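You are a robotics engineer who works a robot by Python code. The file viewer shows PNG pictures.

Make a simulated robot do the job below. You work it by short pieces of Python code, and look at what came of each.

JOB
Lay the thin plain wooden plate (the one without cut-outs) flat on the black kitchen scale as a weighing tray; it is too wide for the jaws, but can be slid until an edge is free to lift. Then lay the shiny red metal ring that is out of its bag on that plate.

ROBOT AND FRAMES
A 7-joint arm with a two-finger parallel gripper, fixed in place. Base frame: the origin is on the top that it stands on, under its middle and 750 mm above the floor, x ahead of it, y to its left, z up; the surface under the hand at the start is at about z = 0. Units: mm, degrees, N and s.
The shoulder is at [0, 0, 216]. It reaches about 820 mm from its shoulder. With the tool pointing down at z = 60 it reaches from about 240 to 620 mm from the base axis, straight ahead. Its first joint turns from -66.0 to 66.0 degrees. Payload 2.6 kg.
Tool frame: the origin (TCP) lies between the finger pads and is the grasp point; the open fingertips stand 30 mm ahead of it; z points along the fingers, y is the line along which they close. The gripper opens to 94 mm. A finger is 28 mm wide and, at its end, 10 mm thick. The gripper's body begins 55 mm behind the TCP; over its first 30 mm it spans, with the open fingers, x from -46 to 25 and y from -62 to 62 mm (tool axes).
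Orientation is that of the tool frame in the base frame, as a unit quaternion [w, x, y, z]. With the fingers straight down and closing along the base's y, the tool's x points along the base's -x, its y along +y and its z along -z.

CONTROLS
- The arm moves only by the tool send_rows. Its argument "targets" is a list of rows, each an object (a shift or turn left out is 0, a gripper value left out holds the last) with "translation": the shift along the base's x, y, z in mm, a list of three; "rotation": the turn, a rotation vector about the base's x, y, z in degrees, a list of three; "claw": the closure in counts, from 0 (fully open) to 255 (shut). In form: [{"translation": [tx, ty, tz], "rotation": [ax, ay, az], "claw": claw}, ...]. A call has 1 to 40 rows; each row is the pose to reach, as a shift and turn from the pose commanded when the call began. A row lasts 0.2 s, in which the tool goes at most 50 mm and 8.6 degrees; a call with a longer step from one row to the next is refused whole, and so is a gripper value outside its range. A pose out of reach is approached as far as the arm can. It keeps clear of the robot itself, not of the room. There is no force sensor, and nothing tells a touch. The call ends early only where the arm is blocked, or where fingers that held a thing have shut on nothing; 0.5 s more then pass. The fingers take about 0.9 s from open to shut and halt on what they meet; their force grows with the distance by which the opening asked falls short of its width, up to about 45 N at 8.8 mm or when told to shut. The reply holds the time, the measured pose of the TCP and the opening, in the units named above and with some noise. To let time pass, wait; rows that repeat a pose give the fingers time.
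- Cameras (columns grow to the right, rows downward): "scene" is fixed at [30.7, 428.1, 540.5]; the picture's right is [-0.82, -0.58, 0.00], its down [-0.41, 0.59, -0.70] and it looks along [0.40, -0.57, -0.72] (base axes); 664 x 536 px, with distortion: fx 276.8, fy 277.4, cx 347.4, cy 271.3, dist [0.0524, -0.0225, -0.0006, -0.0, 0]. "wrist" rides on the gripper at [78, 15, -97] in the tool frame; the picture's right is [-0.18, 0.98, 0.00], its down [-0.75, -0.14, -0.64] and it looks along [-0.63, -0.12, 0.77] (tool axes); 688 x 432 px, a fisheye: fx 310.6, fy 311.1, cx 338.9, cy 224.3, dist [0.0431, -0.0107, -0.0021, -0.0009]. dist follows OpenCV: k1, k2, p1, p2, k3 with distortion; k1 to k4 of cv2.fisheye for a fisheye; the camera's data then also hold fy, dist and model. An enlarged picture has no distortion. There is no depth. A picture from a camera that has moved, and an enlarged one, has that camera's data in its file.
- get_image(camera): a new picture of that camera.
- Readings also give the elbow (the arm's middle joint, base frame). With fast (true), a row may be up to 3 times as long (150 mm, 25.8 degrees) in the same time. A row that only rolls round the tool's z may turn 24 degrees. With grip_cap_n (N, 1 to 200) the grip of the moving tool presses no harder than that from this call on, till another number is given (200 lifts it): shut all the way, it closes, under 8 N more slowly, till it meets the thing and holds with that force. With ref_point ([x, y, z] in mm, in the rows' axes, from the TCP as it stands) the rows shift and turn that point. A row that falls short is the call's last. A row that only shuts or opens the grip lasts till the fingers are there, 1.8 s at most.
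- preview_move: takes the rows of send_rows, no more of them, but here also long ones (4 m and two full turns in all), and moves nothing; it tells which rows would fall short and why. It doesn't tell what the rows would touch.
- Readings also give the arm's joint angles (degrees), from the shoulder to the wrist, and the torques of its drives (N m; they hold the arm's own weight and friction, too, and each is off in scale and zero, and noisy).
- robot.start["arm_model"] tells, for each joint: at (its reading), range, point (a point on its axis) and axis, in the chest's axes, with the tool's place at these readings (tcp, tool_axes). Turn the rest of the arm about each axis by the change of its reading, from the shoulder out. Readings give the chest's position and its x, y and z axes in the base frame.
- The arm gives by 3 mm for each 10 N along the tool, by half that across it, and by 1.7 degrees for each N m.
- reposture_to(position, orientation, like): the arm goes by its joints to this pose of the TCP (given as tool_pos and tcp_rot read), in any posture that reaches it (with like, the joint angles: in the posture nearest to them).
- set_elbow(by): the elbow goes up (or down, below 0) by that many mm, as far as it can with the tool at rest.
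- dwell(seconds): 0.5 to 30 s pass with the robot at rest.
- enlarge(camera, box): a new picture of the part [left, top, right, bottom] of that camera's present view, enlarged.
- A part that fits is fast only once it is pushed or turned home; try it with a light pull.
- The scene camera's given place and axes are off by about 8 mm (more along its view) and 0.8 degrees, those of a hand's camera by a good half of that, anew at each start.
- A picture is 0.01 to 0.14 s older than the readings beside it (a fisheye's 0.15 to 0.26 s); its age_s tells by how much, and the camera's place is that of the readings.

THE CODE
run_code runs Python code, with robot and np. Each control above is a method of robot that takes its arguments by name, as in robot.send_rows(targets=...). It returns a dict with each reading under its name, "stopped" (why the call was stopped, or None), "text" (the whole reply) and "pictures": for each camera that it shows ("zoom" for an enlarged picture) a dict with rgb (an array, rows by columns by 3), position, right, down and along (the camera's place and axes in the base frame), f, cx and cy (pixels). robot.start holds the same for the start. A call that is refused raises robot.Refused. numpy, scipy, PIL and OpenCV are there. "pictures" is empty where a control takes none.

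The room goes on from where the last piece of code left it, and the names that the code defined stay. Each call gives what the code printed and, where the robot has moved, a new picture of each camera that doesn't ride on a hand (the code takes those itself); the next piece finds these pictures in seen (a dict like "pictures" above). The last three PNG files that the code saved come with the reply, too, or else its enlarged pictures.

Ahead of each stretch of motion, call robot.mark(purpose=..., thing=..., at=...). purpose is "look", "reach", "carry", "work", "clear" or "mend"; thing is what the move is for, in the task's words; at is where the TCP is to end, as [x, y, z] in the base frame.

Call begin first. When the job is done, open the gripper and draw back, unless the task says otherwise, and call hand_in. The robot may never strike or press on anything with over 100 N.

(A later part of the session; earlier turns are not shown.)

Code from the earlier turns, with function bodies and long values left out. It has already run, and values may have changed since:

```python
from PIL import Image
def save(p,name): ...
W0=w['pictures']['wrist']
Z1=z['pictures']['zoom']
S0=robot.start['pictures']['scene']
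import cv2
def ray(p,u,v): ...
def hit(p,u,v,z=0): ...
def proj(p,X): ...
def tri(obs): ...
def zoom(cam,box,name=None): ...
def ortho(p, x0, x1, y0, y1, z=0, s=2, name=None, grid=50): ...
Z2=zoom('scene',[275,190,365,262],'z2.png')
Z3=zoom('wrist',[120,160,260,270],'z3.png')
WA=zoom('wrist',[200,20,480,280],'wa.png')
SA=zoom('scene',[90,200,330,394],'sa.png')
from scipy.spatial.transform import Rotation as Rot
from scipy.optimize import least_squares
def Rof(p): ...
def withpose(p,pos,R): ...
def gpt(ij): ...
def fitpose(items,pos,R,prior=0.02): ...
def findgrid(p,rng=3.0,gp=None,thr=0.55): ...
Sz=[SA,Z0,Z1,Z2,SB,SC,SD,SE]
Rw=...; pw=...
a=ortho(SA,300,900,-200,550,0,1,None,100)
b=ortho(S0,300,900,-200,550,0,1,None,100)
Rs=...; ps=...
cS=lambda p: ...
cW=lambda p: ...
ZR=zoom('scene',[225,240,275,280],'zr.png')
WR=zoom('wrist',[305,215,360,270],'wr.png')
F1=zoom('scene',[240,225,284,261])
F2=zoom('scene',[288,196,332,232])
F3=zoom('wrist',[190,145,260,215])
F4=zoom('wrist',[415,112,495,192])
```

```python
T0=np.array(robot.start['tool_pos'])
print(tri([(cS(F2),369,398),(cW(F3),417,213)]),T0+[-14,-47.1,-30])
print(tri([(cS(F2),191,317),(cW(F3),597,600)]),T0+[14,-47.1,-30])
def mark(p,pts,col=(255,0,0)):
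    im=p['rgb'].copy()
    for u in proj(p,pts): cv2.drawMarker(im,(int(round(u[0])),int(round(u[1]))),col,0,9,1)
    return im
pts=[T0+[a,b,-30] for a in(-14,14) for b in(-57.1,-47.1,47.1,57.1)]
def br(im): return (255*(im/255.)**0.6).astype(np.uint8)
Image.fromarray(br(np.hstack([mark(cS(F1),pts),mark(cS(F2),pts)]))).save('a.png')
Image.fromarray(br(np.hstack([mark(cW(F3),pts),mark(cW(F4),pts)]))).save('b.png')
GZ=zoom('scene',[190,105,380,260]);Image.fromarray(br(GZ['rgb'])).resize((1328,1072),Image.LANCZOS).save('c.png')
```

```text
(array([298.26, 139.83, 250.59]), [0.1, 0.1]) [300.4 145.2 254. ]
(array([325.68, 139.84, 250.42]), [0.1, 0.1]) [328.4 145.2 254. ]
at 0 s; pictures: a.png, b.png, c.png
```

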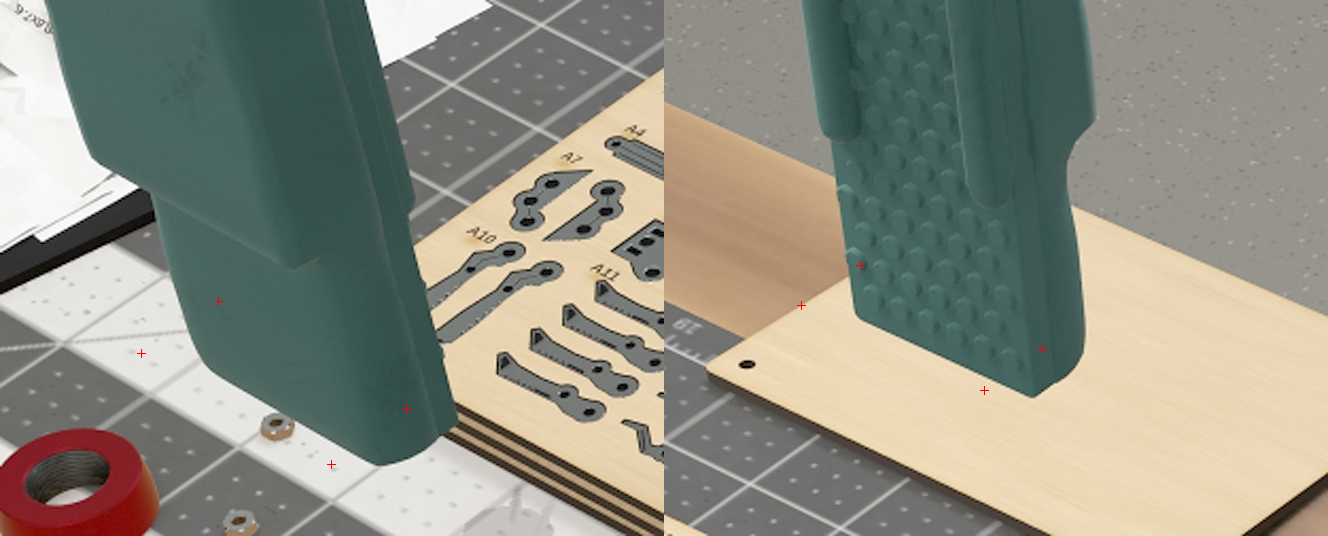

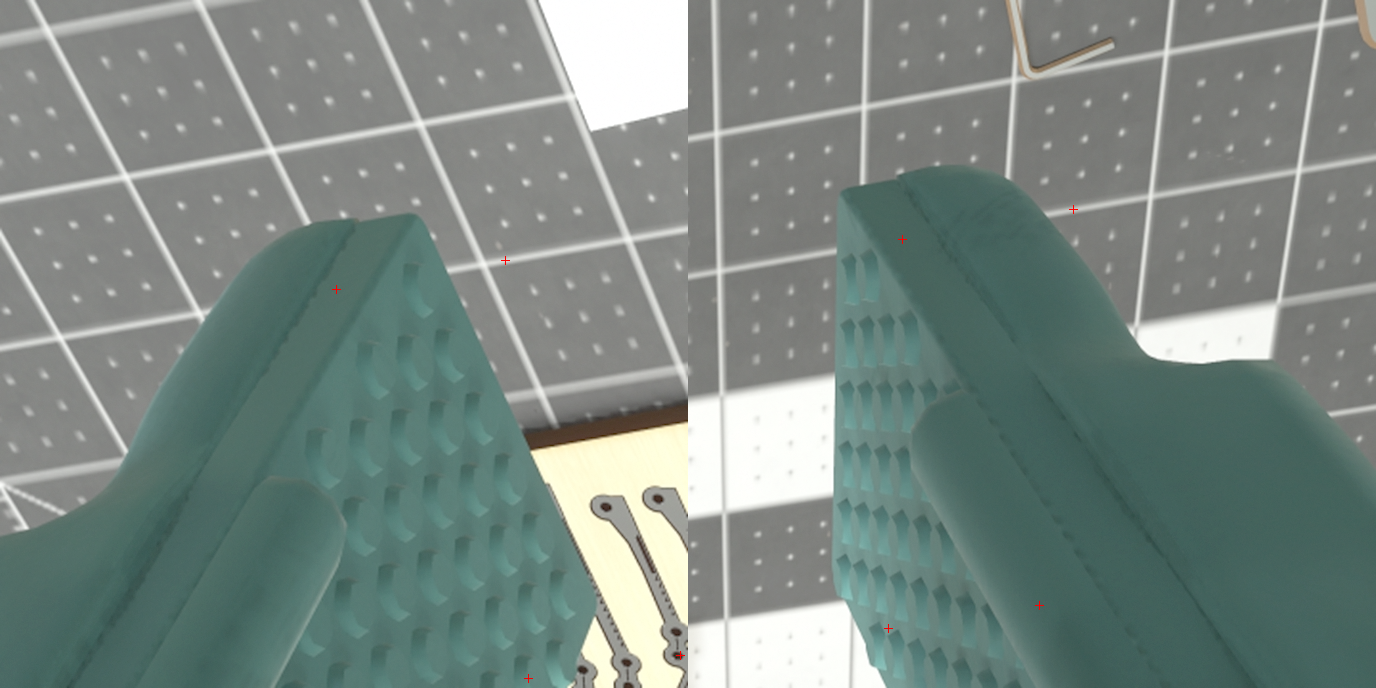

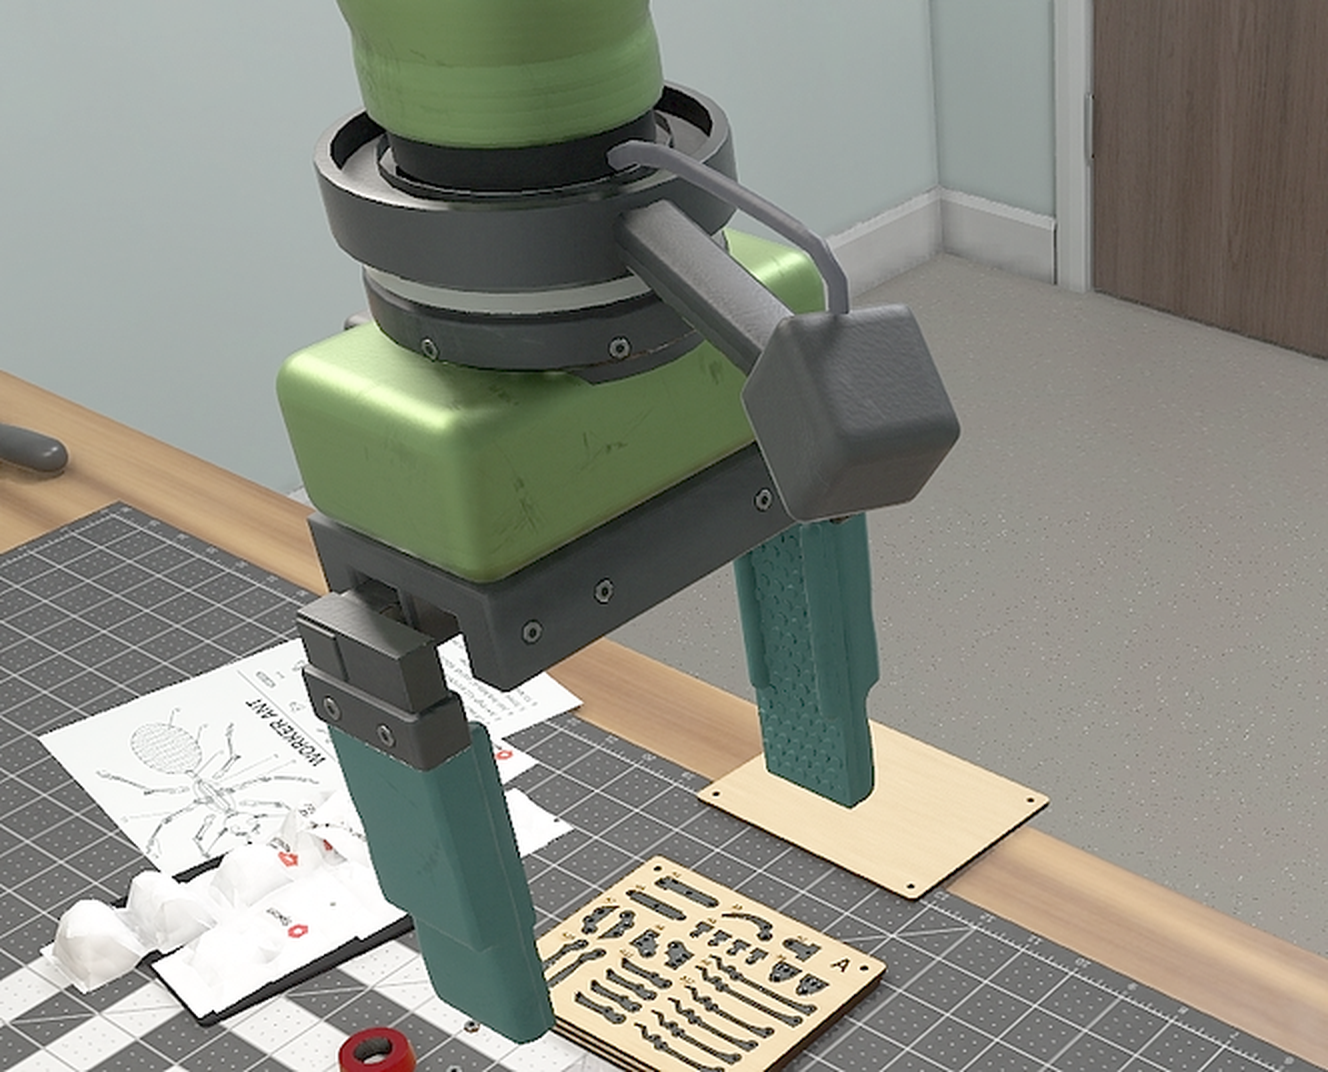

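```python
Lc=tri([(cS(F1),458,428),(cW(F4),151,188)]);Rc=tri([(cS(F2),369,398),(cW(F3),417,213)]);print(Lc,Rc)
Rq=lambda q:Rot.from_quat([q[1],q[2],q[3],q[0]]).as_matrix()
def qR(R): q=Rot.from_matrix(R).as_quat();return [q[3],q[0],q[1],q[2]]
R0=Rq(robot.start['tcp_rot'])
off=T0+[-13.7,0,-30]-(Lc[0]+Rc[0])/2;print('off',off)
off[2]=3.2
PS=ps+off;RS=Rs.copy()
he_t=R0.T@(pw+off-T0);he_R=R0.T@Rw
nom_t=R0.T@(np.array(W0['position'])-T0);nom_R=R0.T@Rof(W0);print(he_t,nom_t)
cS=lambda p:withpose(p,PS,RS)
def toolof(p):
    Rt=Rot.from_matrix(Rof(p)@nom_R.T).as_matrix();return np.array(p['position'])-Rt@nom_t,Rt
def cW(p):
    t,Rt=toolof(p);return withpose(p,t+Rt@he_t,Rt@he_R)
print('ring top',tri([(cS(ZR),253,229),(cW(WR),346.5,366.5)]))
print('ring edges',hit(cW(WR),279,372,15),hit(cW(WR),414,360,15))
print('holes',hit(cS(Z2),134.5,227,6.5),hit(cS(Z2),339,324.5,6.5),tri([(cS(Z2),465,233.5),(cW(Z3),222.5,373.5)]))
print('table edge',hit(cS(Z2),16,63,0),hit(cS(Z2),463,259,0),hit(cS(Z2),663,347,0),hit(cW(Z3),244,350,0),hit(cW(Z3),5,0,0))
print('mat edge',hit(cS(Z2),0,152,3),hit(cS(Z2),663,460,3))
print('body corner',tri([(cS(GZ),266,316),(cW(W0),507,275)])[0]-T0,tri([(cS(GZ),254,345),(cW(W0),524,241)])[0]-T0)
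ortho(cS(Z1),180,400,100,400,21.5,3,'o.png',50);
AM=robot.start['arm_model']
def fk(q,full=False):
    R=np.eye(3);t=np.zeros(3);P=[]
    for i in range(7):
        a=np.array(AM['axis'][i]);p=np.array(AM['point'][i]);P.append(R@p+t+[0,0,216])
        Ri=Rot.from_rotvec(a/np.linalg.norm(a)*np.radians(q[i]-AM['at'][i])).as_matrix()
        t=t+R@(p-Ri@p);R=R@Ri
    X=R@np.array(AM['tcp'])+t+[0,0,216];Rt=R@np.array(AM['tool_axes']).T
    return (X,Rt,P) if full else (X,Rt)
lo,hi=np.array(AM['range']).T
def ik(X,Rt,q0):
    def res(q):
        x,R=fk(q);return np.r_[x-X,3*Rot.from_matrix(R@Rt.T).as_rotvec(degrees=True),0.02*(q-q0)]
    s=least_squares(res,np.clip(q0,lo+.1,hi-.1),bounds=(lo,hi));return s.x,np.linalg.norm(s.fun[:6])
rx=lambda a:Rot.from_euler('x',a,degrees=True).as_matrix()
ry=lambda a:Rot.from_euler('y',a,degrees=True).as_matrix()
rz=lambda a:Rot.from_euler('z',a,degrees=True).as_matrix()
RD=np.diag([-1.,1,-1])
q=np.array(AM['at'])
for X,R in [([540,-110,35],RD),([410,-122,35],RD),([410,-190,70],rx(45)@RD),([410,-215,5],rz(-10)@rx(90)@RD),([410,-180,0],rx(93)@RD),([410,-180,120],rx(80)@RD),([340,20,130],rx(65)@RD),([290,210,80],rx(60)@RD),([290,180,55],rx(30)@RD),([575,135,40],RD)]:
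    q,e=ik(np.array(X,float),R,q);P=fk(q,True)[2];print(X,q.round(),round(e,1),P[3].round(),P[5].round())
```

```text
(array([297.68, 236.25, 250.69]), [0.3, 0.3]) (array([298.26, 139.83, 250.59]), [0.1, 0.1])
off [2.73 4.26 3.36]
[  70.91   16.08 -100.02] [ 78.17  13.36 -96.6 ]
ring top (array([584.12, 134.11,  12.61]), [0.4, 0.4])
ring edges [581.47 121.28  15.  ] [583.16 148.04  15.  ]
holes [600.88 -75.84   6.5 ] [484.88 -75.7    6.5 ] (array([ 486.21, -163.6 ,    0.82]), [0.0, 0.0])
table edge [ 749.35 -147.27    0.  ] [ 476.27 -149.      0.  ] [ 372.5  -149.49    0.  ] [ 477.13 -148.45    0.  ] [ 329.45 -141.61    0.  ]
mat edge [695.31 -85.47   3.  ] [332.18 -87.95   3.  ]
body corner [-24.96  39.58  64.91] [-24.51  47.17  56.61]
[540, -110, 35] [ 12.  55.   1.  66. -20.  70. -30.] 0.0 [265. -55. 370.] [ 540. -110.  235.]
[410, -122, 35] [ 17.  36.   1. 103. -13.  48. -28.] 0.0 [195. -60. 451.] [ 410. -122.  235.]
[410, -190, 70] [ 50.  55.  19.  74.  -9.  97. -73.] 0.0 [ 179. -200.  373.] [ 410. -331.  211.]
[410, -215, 5] [ 60.  92.  32.  44. -18. 137. -92.] 0.0 [ 168. -259.  180.] [ 375. -412.    5.]
[410, -180, 0] [  55.   97.   36.   39.  -34.  151. -101.] 0.0 [ 188. -241.  158.] [ 410. -380.  -11.]
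[410, -180, 120] [ 58.  69.  30.  62. -16. 133. -88.] 0.0 [ 172. -244.  304.] [ 410. -377.  155.]
[340, 20, 130] [ 48.  35.  27. 116.  21.  84. -77.] 0.0 [ 143. -140.  455.] [ 340. -161.  214.]
[290, 210, 80] [ 24.  35.  33. 134.  66.  49. -82.] 0.0 [188. -65. 456.] [290.  37. 180.]
[290, 180, 55] [  1.  22.  18. 132.  45.  33. -41.] 0.0 [143.   7. 492.] [290.  80. 228.]
[575, 135, 40] [-20.  65. -19.  47.  -6.  83. -18.] 0.1 [277.  94. 321.] [575. 135. 240.]
at 0 s; pictures: o.png
```

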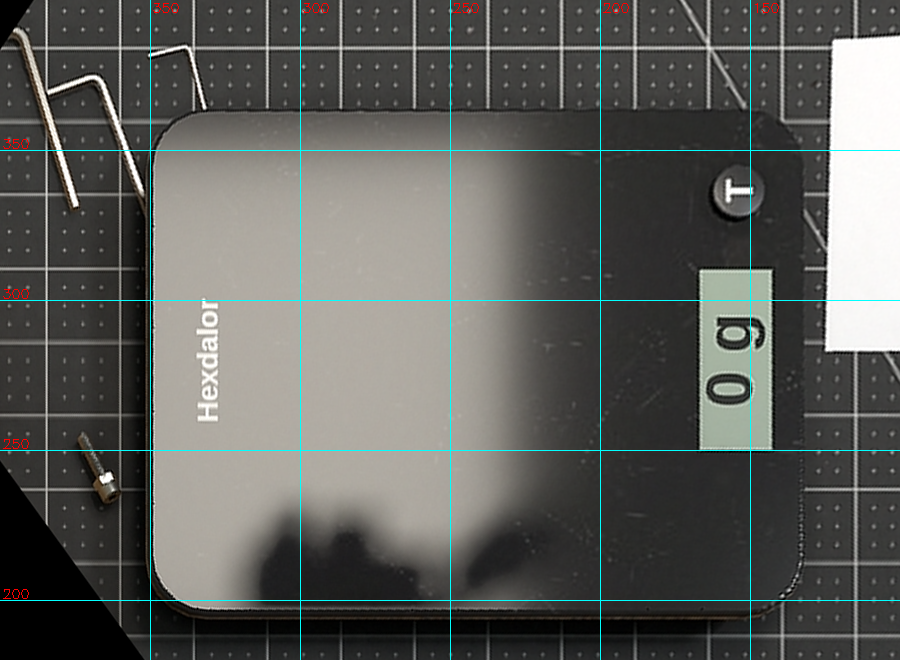

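```python
from scipy.interpolate import PchipInterpolator, CubicSpline
from scipy.spatial.transform import RotationSpline
CP=np.array([314.2,191.5,284.0]);CR=RD.copy();CC=0
def row(X,R,c=None):
    d={'translation':[float(v) for v in np.array(X)-CP],'rotation':[float(v) for v in Rot.from_matrix(R@CR.T).as_rotvec(degrees=True)]}
    if c is not None: d['claw']=int(round(c))
    return d
def prev(W): return robot.preview_move(targets=[row(w[0],w[1]) for w in W])['text']
for xc,yaw in [(410,0),(440,-10),(455,-20),(470,-25),(490,-30)]:
    Rg=rx(2.8)@rz(yaw)@rx(90)@RD;c=np.array([xc,-130,2.4]);g=c-56*Rg[:,2]
    W=[([543,-112,35],RD),([xc,-123,35],rz(yaw)@RD),(g-20*Rg[:,2]+[0,0,70],rz(yaw)@rx(45)@RD),(g-45*Rg[:,2],Rg),(g,Rg),(g+[0,0,90],rz(yaw)@rx(85)@RD),([340,20,130],rx(65)@RD),([281,210,80],rx(60)@RD),([281,180,55],rx(30)@RD),([584,134,36],RD)]
    print(xc,yaw,prev(W))
```

```text
410 0 would fall short: row 4 (row 4: joint 6 at its end (1 is at the shoulder); short by 16.0 mm and 10.0 degrees; another posture of the arm reaches the last pose)
440 -10 every row is in reach
455 -20 every row is in reach
470 -25 every row is in reach
490 -30 every row is in reach
at 0 s; pictures: scene
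```

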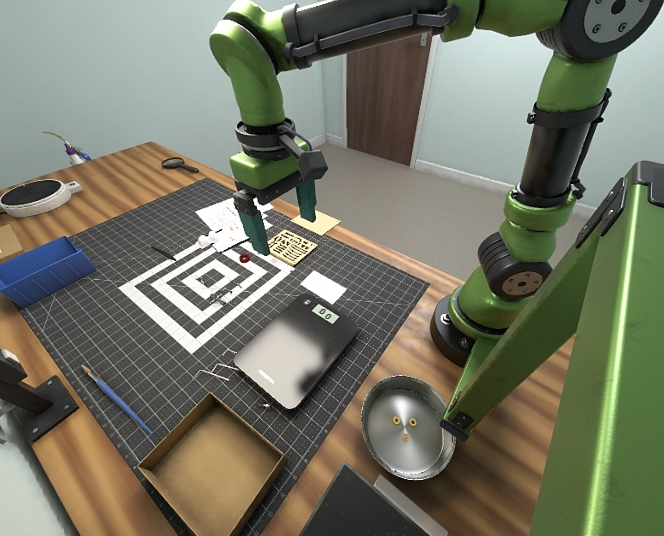

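```python
def plan(W,v=200,w=35,ramp=0.5,claw=None):
    P=np.array([CP]+[np.array(a[0],float) for a in W]);Rs_=Rot.from_matrix(np.array([CR]+[a[1] for a in W]))
    d=np.maximum(np.linalg.norm(np.diff(P,axis=0),axis=1)/v,np.degrees((Rs_[1:]*Rs_[:-1].inv()).magnitude())/w)
    d=d*np.array([a[2] if len(a)>2 else 1 for a in W])
    s=np.r_[0,np.cumsum(d)];fp=PchipInterpolator(s,P)
    ref=Rs_[len(W)//2];fr_=PchipInterpolator(s,(Rs_*ref.inv()).as_rotvec())
    n=max(2,int(np.ceil((s[-1]+ramp)/0.2)))
    while True:
        t=(np.arange(n)+.5)*0.2;vel=np.minimum(1,np.minimum(t,n*0.2-t)/ramp);ss=np.r_[0,np.cumsum(vel)]/vel.sum()*s[-1]
        X=fp(ss);R=Rot.from_rotvec(fr_(ss))*ref
        if np.linalg.norm(np.diff(X,axis=0),axis=1).max()<49 and np.degrees((R[1:]*R[:-1].inv()).magnitude()).max()<8.4: break
        n+=1
    out=[]
    for k in range(1,n+1):
        c=None
        if claw is not None:
            for f,val in claw:
                if ss[k]/s[-1]>=f: c=val
        out.append((X[k],R[k].as_matrix(),c))
    return out
LOG=[]
def run(pl,**kw):
    global CP,CR,last
    r=robot.send_rows(targets=[row(*a) for a in pl],**kw);last=r
    CP,CR=np.array(pl[-1][0]),pl[-1][1];LOG.append((CP.copy(),CR.copy(),r))
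    print(len(pl),'rows; stopped:',r['stopped'],'| cmd',CP,'got',r['tool_pos'],'rot err',Rot.from_matrix(Rq(r['tcp_rot'])@CR.T).as_rotvec(degrees=True),'w',r['gripper_width']);print(r['joint angles'],r['joint torques'],r['elbow'])
    return r
RP=rx(2.8)@RD
robot.mark(purpose='reach',thing='thin plain wooden plate',at=[543,-113,48])
run(plan([([490,-45,140],rx(2)@RD),([543,-113,62],RP),([543,-113,48],RP,2)],claw=[(0.2,255)]))
A1=robot.get_image(camera='wrist')['pictures']['wrist'];Image.fromarray(A1['rgb']).resize((1376,864),Image.LANCZOS).save('a.png')
A2=zoom('scene',[275,180,365,252],'b.png')
```

```text
15 rows; stopped: None | cmd [ 543. -113.   48.] got [543.2, -113.6, 47.7] rot err [-0.05 -0.12  0.23] w 0.0
[8.0, 55.4, -9.0, 63.2, -9.3, 73.9, -39.3] [-0.37, -14.76, -0.97, -4.91, 0.12, 0.05, 0.16] [269.0, -45.6, 369.9]
at 3 s; pictures: scene, a.png, b.png
```

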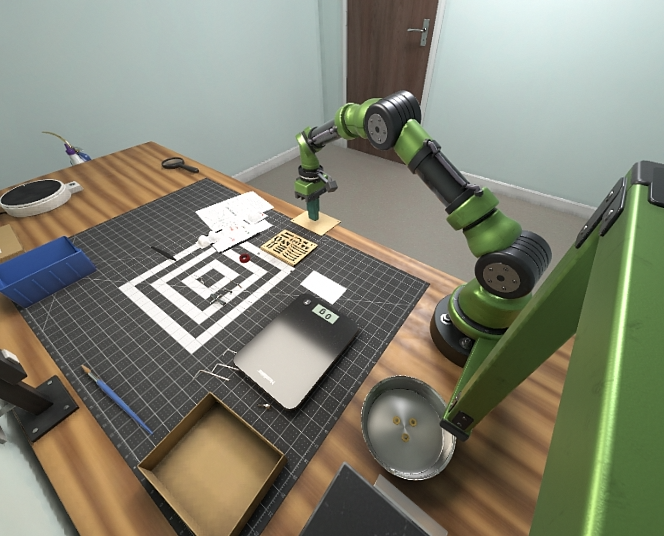

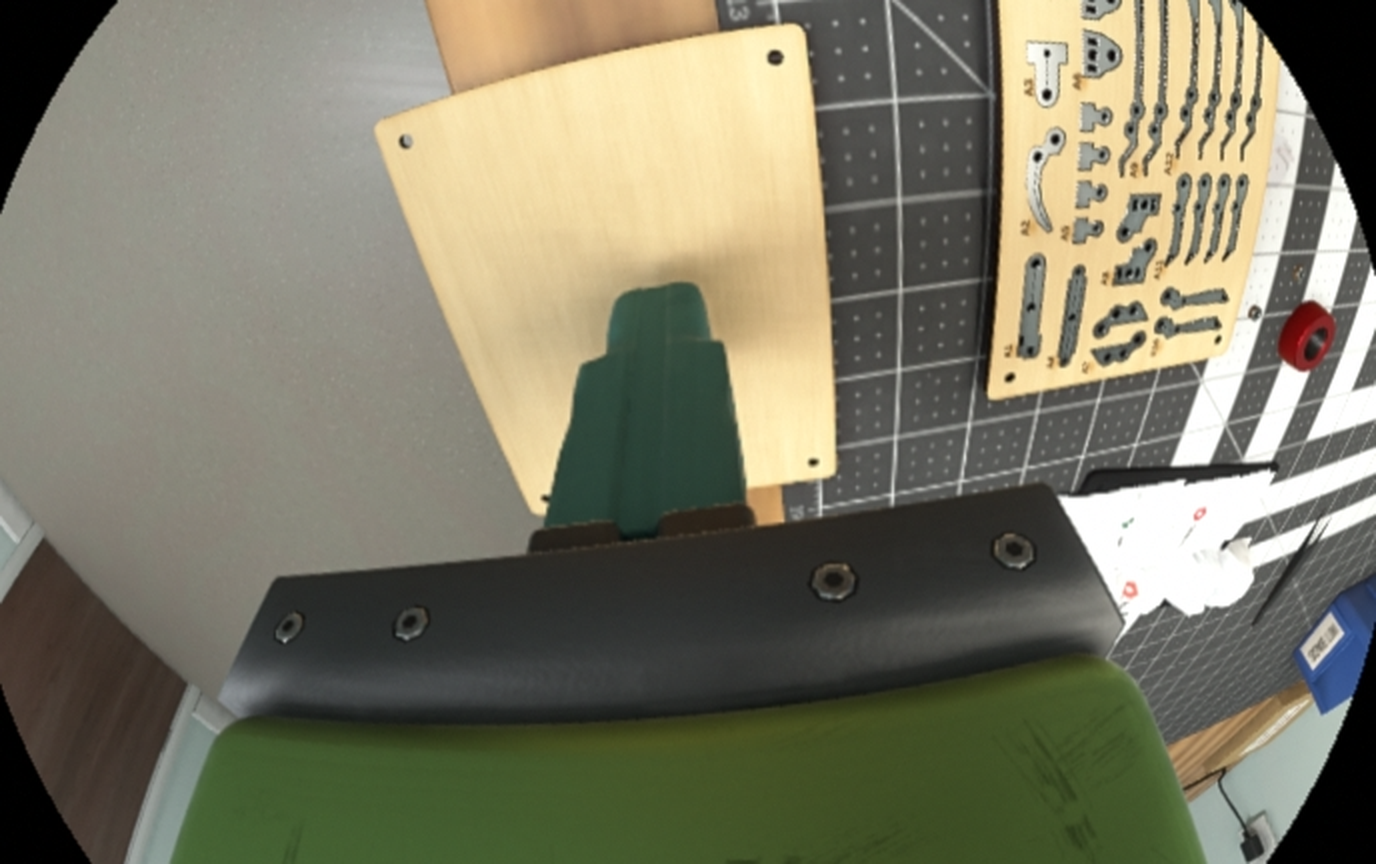

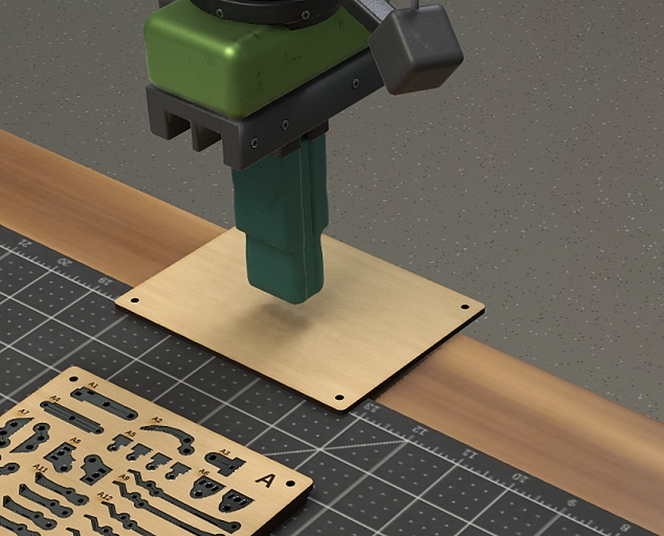

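```python
gb=lambda ij:gpt(ij)+off
def wfit(boxes):
    Z=[zoom('wrist',b) for b in boxes];c=cW(Z[0]);p,R=c['position']-off,Rof(c)
    for it in range(3):
        its=[(z,)+findgrid(withpose(z,p,R),5 if it==0 else 2.5) for z in Z];its=[a for a in its if len(a[1])]
        p,R,x,e=fitpose(its,p,R)
    print([len(a[1]) for a in its],round(e,2),'cam by grid - by robot',p+off-c['position'],Rot.from_matrix(R@Rof(c).T).as_rotvec(degrees=True))
    Rt=R@he_R.T;print('tool by grid',p+off-Rt@he_t,Rot.from_matrix(Rt@CR.T).as_rotvec(degrees=True))
    return p+off,R
pA,RA=wfit([[390,0,640,250],[400,20,520,140],[400,130,530,260]])
for c in (cW(A1),withpose(A1,pA,RA)):
    for a,b in [((135,300),(813,462)),((339,397.5),(775.5,57.5)),((465,307),(405.5,141.5))]: print(tri([(cS(A2),*a),(c,b[0]/2-.25,b[1]/2-.25)]))
    print('table edge',hit(c,226,46,0),hit(c,212.5,1,0),'mat edge',hit(c,358.5,13,3),hit(c,391.5,252,3))
```

```text
[22, 2, 9] 0.27 cam by grid - by robot [ 1.59 -0.68  0.79] [-0.08  0.02 -0.15]
tool by grid [ 543.61 -112.86   48.06] [-0.14 -0.19  0.2 ]
(array([599.38, -75.4 ,   6.79]), [0.8, 0.8])
(array([483.94, -75.33,   7.18]), [0.4, 0.4])
(array([ 483.65, -160.37,    3.61]), [0.1, 0.1])
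table edge [ 476.26 -147.11    0.  ] [ 454.03 -147.24    0.  ] mat edge [475.26 -86.34   3.  ] [618.25 -85.49   3.  ]
(array([601.31, -76.52,   6.02]), [0.0, 0.0])
(array([485.32, -76.18,   6.1 ]), [0.0, 0.0])
(array([ 485.26, -162.42,    1.75]), [0.1, 0.1])
table edge [ 477.69 -148.28    0.  ] [ 455.34 -148.35    0.  ] mat edge [476.85 -87.15   3.  ] [620.53 -86.68   3.  ]
at 3 s; pictures: 034_zoom.png, 035_zoom.png, 036_zoom.png
```

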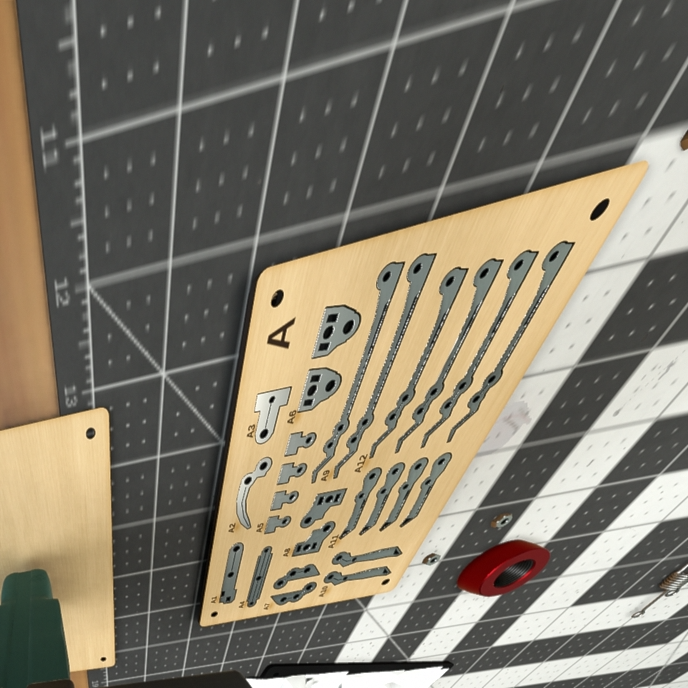

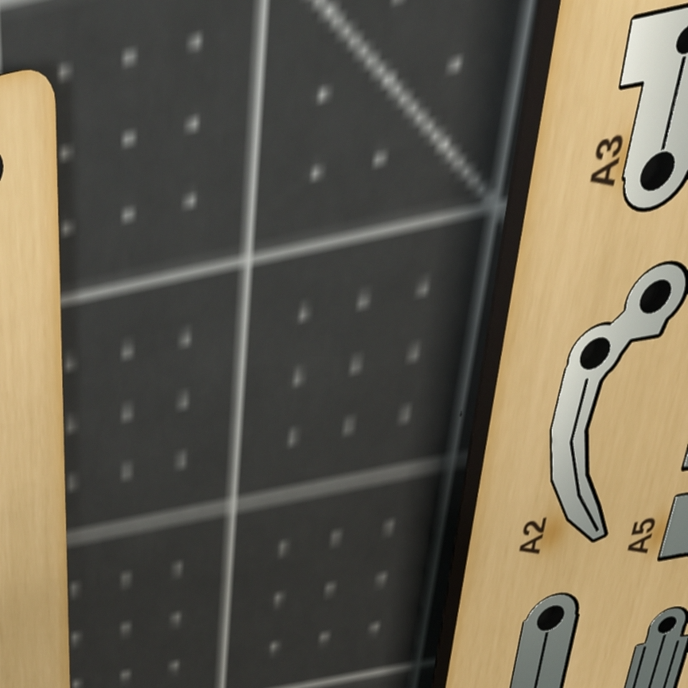

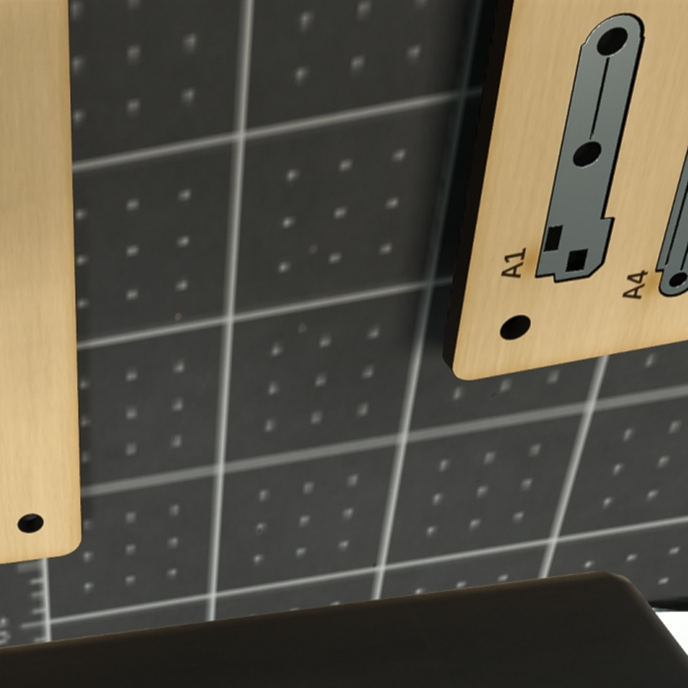

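```python
robot.mark(purpose='reach',thing='thin plain wooden plate',at=[543,-113,32.3])
run(plan([([543,-113,32.3],RP)],v=35,ramp=0.4));
```

```text
5 rows; stopped: None | cmd [ 543.  -113.    32.3] got [542.8, -112.9, 35.5] rot err [-0.05 -0.12  0.23] w 0.0
[8.2, 56.6, -8.7, 63.7, -8.6, 71.9, -38.8] [0.05, -11.55, -0.81, -4.63, 0.07, -0.17, 0.11] [268.3, -42.1, 364.5]
at 5 s; pictures: scene
```

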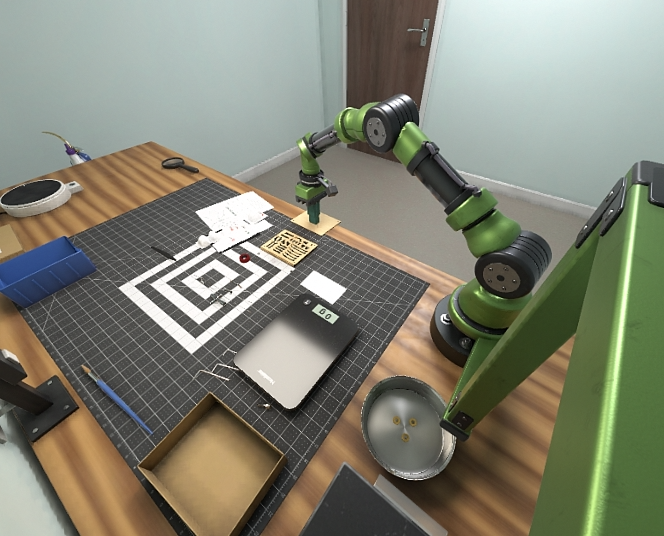

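```python
RP2=rx(2.8)@rz(-20)@RD
robot.mark(purpose='work',thing='thin plain wooden plate',at=[457,-124,31.9])
run(plan([([457,-124,31.9],RP2)],v=50,ramp=0.5))
B1=robot.get_image(camera='wrist')['pictures']['wrist'];Image.fromarray(B1['rgb']).resize((1376,864),Image.LANCZOS).save('a.png')
B2=zoom('scene',[300,195,390,267],'b.png')
```

```text
12 rows; stopped: None | cmd [ 457.  -124.    31.9] got [457.6, -124.5, 34.6] rot err [ 0.33 -0.09  0.3 ] w 0.0
[7.5, 43.5, -12.6, 90.1, 0.2, 57.1, -22.7] [0.21, -10.07, -1.22, -1.82, 0.03, 0.35, 0.15] [229.1, -35.0, 425.3]
at 7 s; pictures: scene, a.png, b.png
```

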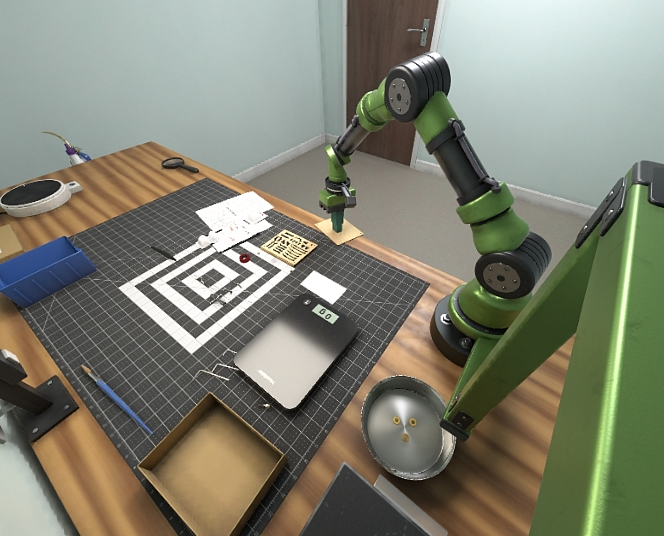

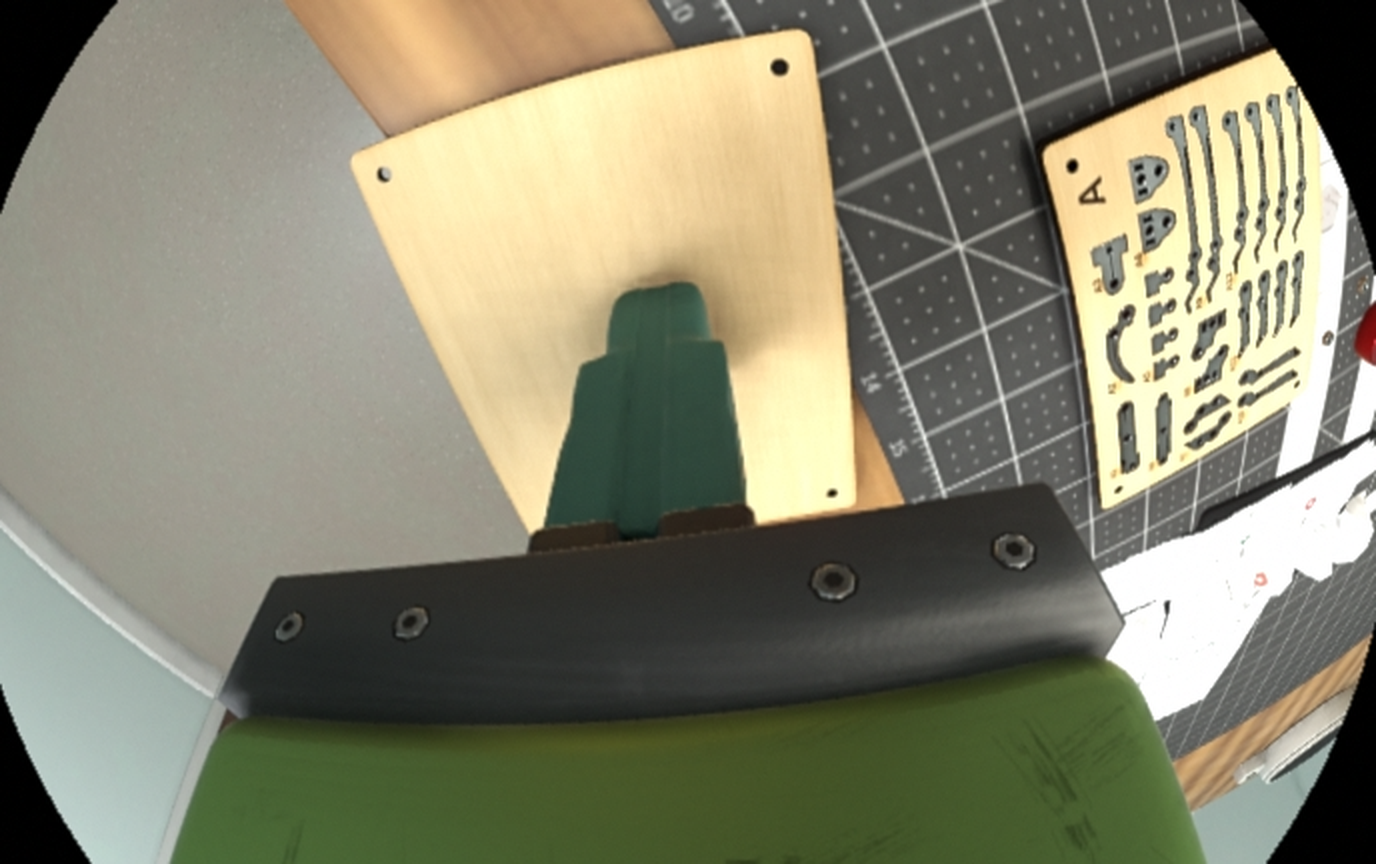

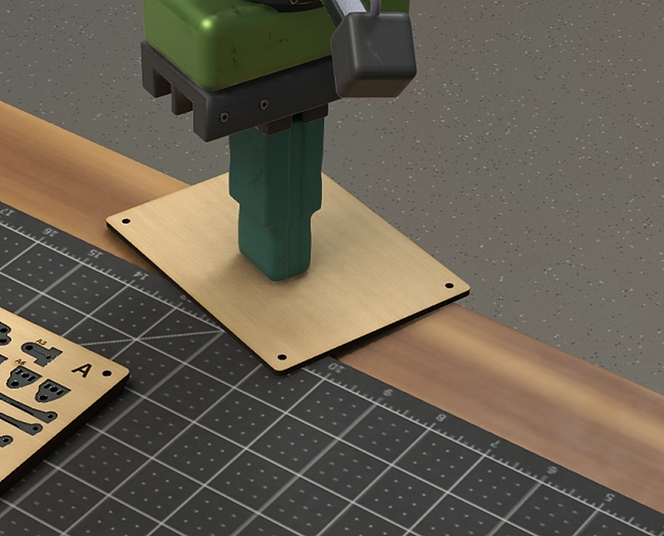

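```python
pB,RB=wfit([[390,0,640,250],[400,0,540,140],[410,110,550,260]])
c=withpose(B1,pB,RB)
H=[tri([(cS(B2),*a),(c,b[0]/2-.25,b[1]/2-.25)]) for a,b in [((126,221),(832,493)),((282,357),(780,67)),((449,285.5),(384,174.5))]]
print(H);H=[h[0] for h in H]
pc=(H[0]+H[2])/2;ex=H[0]-H[1];ex/=np.linalg.norm(ex);ey=H[1]-H[2];ey-=ex*(ey@ex);ey/=np.linalg.norm(ey);en=np.cross(ex,ey)
print(pc,ex,ey,en,np.degrees(np.arctan2(ex[1],ex[0])))
print('table edge',hit(c,194,68,0),hit(c,143,1,0))
pm=pc-1.3*en
RG=np.stack([-ex,en,ey],1)
for dep in(18,20,22):
    tip=pm-(50-dep)*ey;print(dep,tip-14*ex,tip+14*ex)
```

```text
[25, 4, 6] 0.22 cam by grid - by robot [ 0.79 -0.7  -0.47] [-0.17  0.03  0.59]
tool by grid [ 459.99 -122.87   33.72] [-0.01 -0.22  0.88]
[(array([ 525.87, -104.94,    5.81]), [0.5, 0.5]), (array([416.22, -71.13,   6.39]), [0.7, 0.7]), (array([ 391.05, -154.12,    1.14]), [0.5, 0.5])]
[ 458.46 -129.53    3.47] [ 0.96 -0.29 -0.01] [0.29 0.95 0.06] [-0.01 -0.06  1.  ] -17.13618442765762
table edge [ 385.26 -147.77    0.  ] [ 345.36 -147.99    0.  ]
18 [ 435.68 -155.85    0.31] [ 462.44 -164.1     0.17]
20 [ 436.27 -153.94    0.43] [ 463.03 -162.19    0.29]
22 [ 436.86 -152.03    0.56] [ 463.62 -160.28    0.41]
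at 7 s; pictures: 043_zoom.png, 044_zoom.png, 045_zoom.png
```

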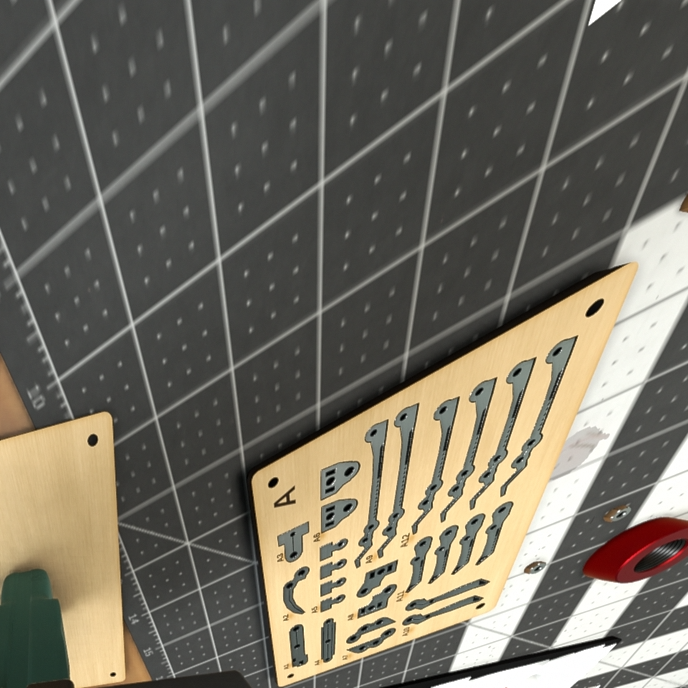

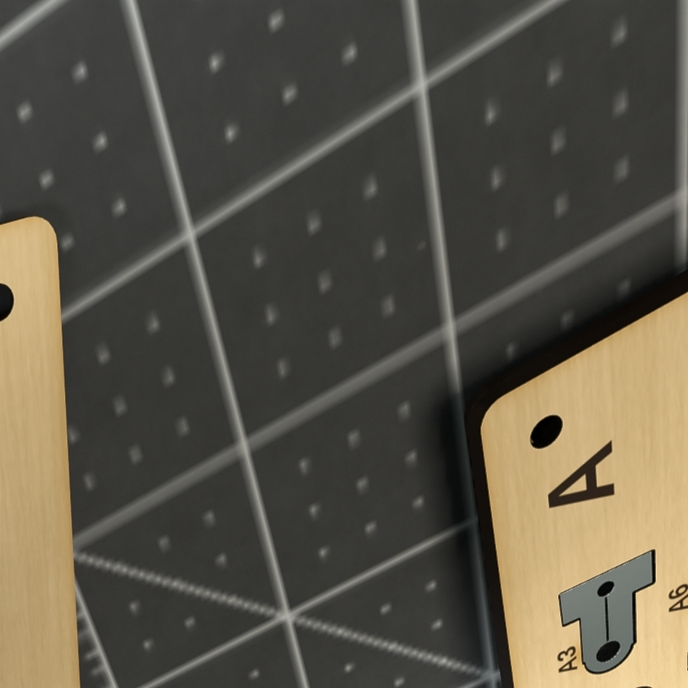

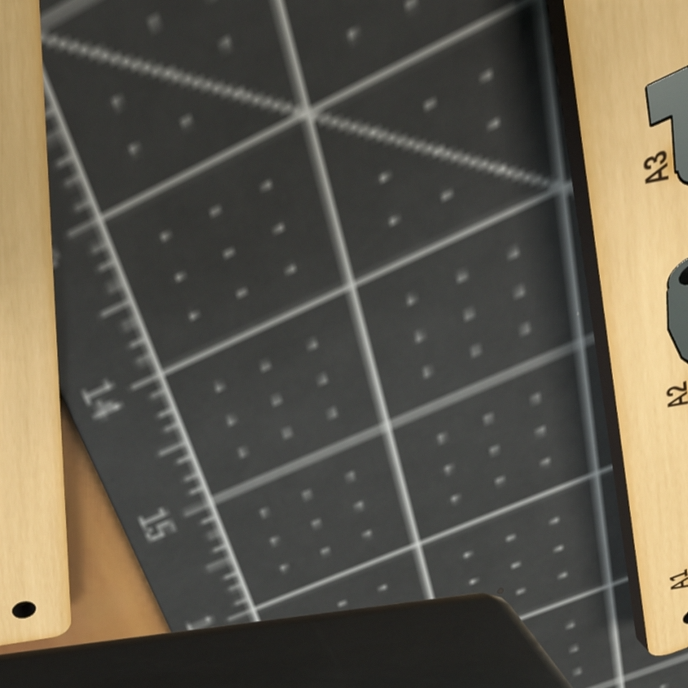

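```python
FP=rx(2.8)@rz(-17);pm=np.array([458.5,-129.5,2.1])
RG=FP@rx(90)@RD
pl_=lambda v,n:pm+FP@np.array([0,v,n])
PL=plan([(pl_(3,52),FP@rx(3)@RD,2.5),(pl_(-52,64),FP@rx(36)@RD),(pl_(-98,32),FP@rx(72)@RD),(pl_(-94,0),RG)],claw=[(0.15,146)])
def handpts(w):
    P=[]
    for s in(-1,1):
        for x in(-14,14):
            P+= [(x,s*w/2,30),(x,s*(w/2+10),30),(x,s*(w/2+15),3),(x,s*(w/2+15),-55)]
    P+=[(x,y,z) for x in(-46,25) for y in(-55,55) for z in(-55,-115)]
    return np.array(P,float)
for X,R,c in PL:
    Q=(X+handpts(40 if c else 0)@R.T-pm)@FP
    d=np.hypot(np.maximum(np.abs(Q[:,1])-50,0),Q[:,2]);print(X.round(),c,round(d.min(),1))
print(prev(PL+[(pl_(-59,0),RG),(pl_(-59,70),FP@rx(85)@RD),([340,20,130],rx(65)@RD),([281,210,80],rx(60)@RD),([281,180,55],rx(30)@RD),([584,134,36],RD)]))
```

```text
[ 458. -124.   35.] None 3.0
[ 459. -126.   46.] None 13.2
[ 459. -130.   55.] None 22.3
[ 458. -138.   58.] 146 22.4
[ 454. -150.   61.] 146 22.7
[ 450. -163.   62.] 146 22.5
[ 446. -175.   63.] 146 22.8
[ 442. -185.   63.] 146 24.1
[ 439. -195.   61.] 146 25.0
[ 436. -206.   55.] 146 26.5
[ 433. -215.   48.] 146 27.8
[ 431. -222.   39.] 146 28.0
[ 430. -225.   30.] 146 26.3
[ 430. -224.   21.] 146 23.1
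[ 430. -223.    8.] 146 22.2
[ 431. -220.    0.] 146 23.6
[ 431. -219.   -2.] 146 24.4
every row is in reach
at 7 s; pictures: scene
```

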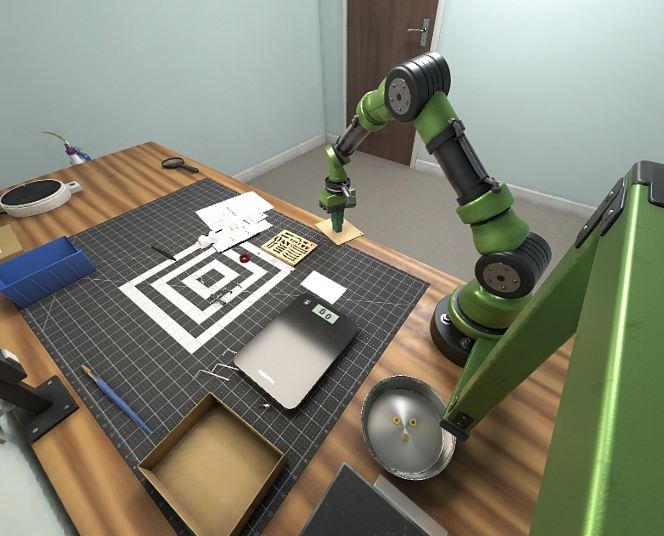

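```python
robot.mark(purpose='reach',thing='thin plain wooden plate',at=[float(v) for v in PL[-1][0]])
run(PL)
C1=robot.get_image(camera='wrist')['pictures']['wrist'];Image.fromarray(C1['rgb']).resize((1376,864),Image.LANCZOS).save('a.png')
C2=zoom('scene',[305,195,395,267],'b.png')
C3=zoom('wrist',[240,20,460,300])
cor=[pm+FP@[a,b,1.3] for a in(-65,-30,0,30,65) for b in(-50,50)]
Image.fromarray(mark(cW(C3),cor)).save('c.png')
```

```text
17 rows; stopped: None | cmd [ 431.02 -219.29   -2.29] got [430.4, -220.0, -2.2] rot err [-0.05 -0.24 -0.25] w 39.9
[56.8, 93.2, 23.6, 41.8, -2.7, 134.8, -91.3] [-0.4, -13.98, 2.45, -3.35, 0.63, 1.36, 0.09] [176.0, -250.8, 174.0]
at 11 s; pictures: scene, a.png, b.png, c.png
```

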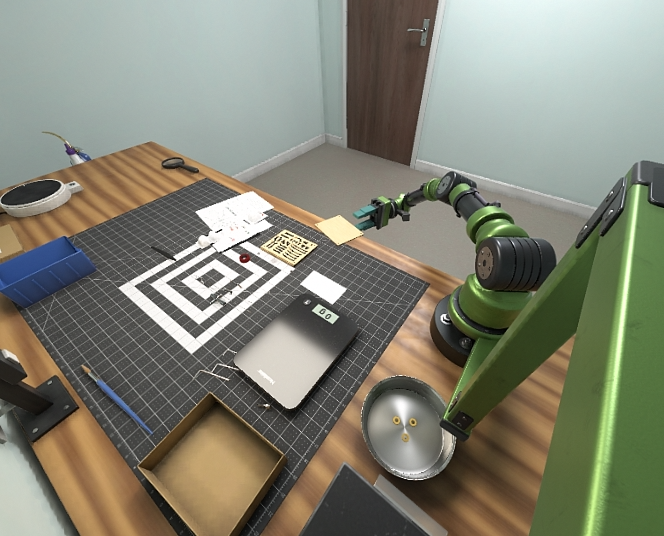

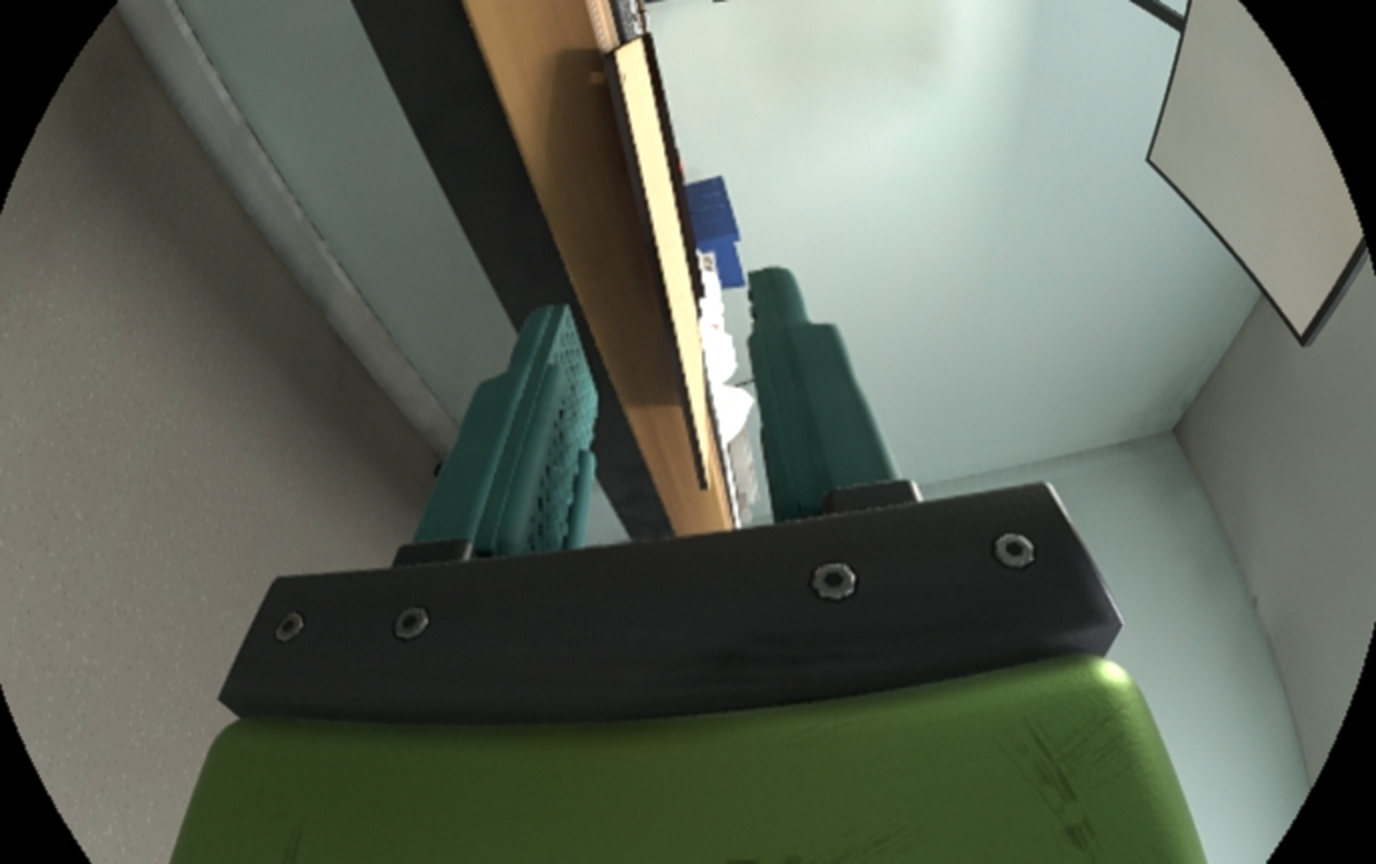

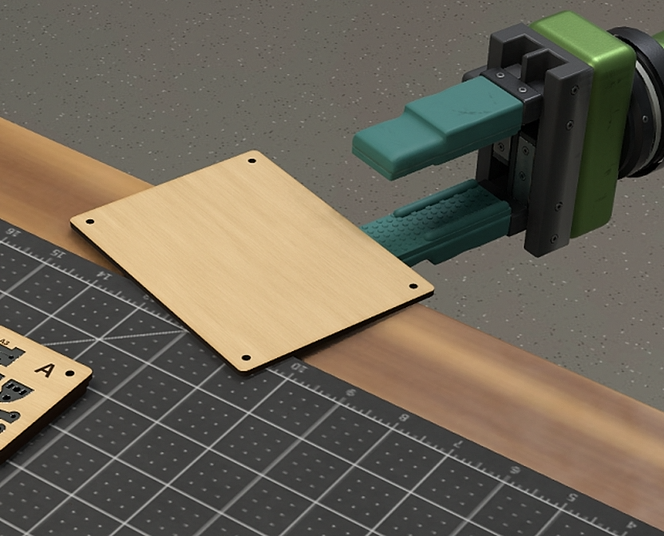

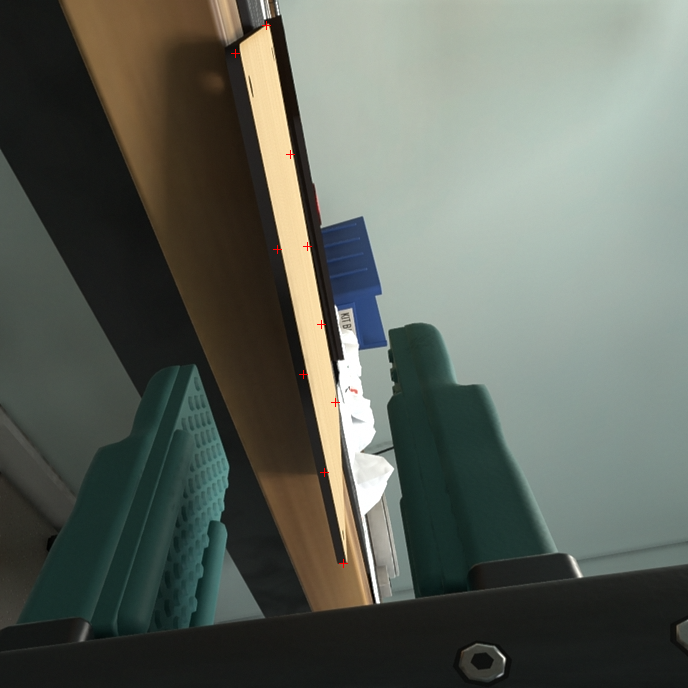

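```python
g=pl_(-59,0.4)
robot.mark(purpose='reach',thing='thin plain wooden plate',at=[float(v) for v in g])
run(plan([(g,RG)],v=60,ramp=0.4)+[(g,RG,255)])
D1=zoom('wrist',[200,0,500,300],'a.png')
D2=zoom('scene',[305,195,395,267],'b.png')
```

```text
6 rows; stopped: None | cmd [ 441.25 -185.87   -0.26] got [441.1, -187.0, -0.6] rot err [-0.03 -0.08 -0.09] w 1.5
[55.2, 89.4, 23.1, 51.1, 5.1, 125.4, -88.9] [-0.12, -13.91, 2.31, -2.54, 0.57, 0.98, 0.11] [185.1, -246.5, 193.1]
at 13 s; pictures: scene, a.png, b.png
```

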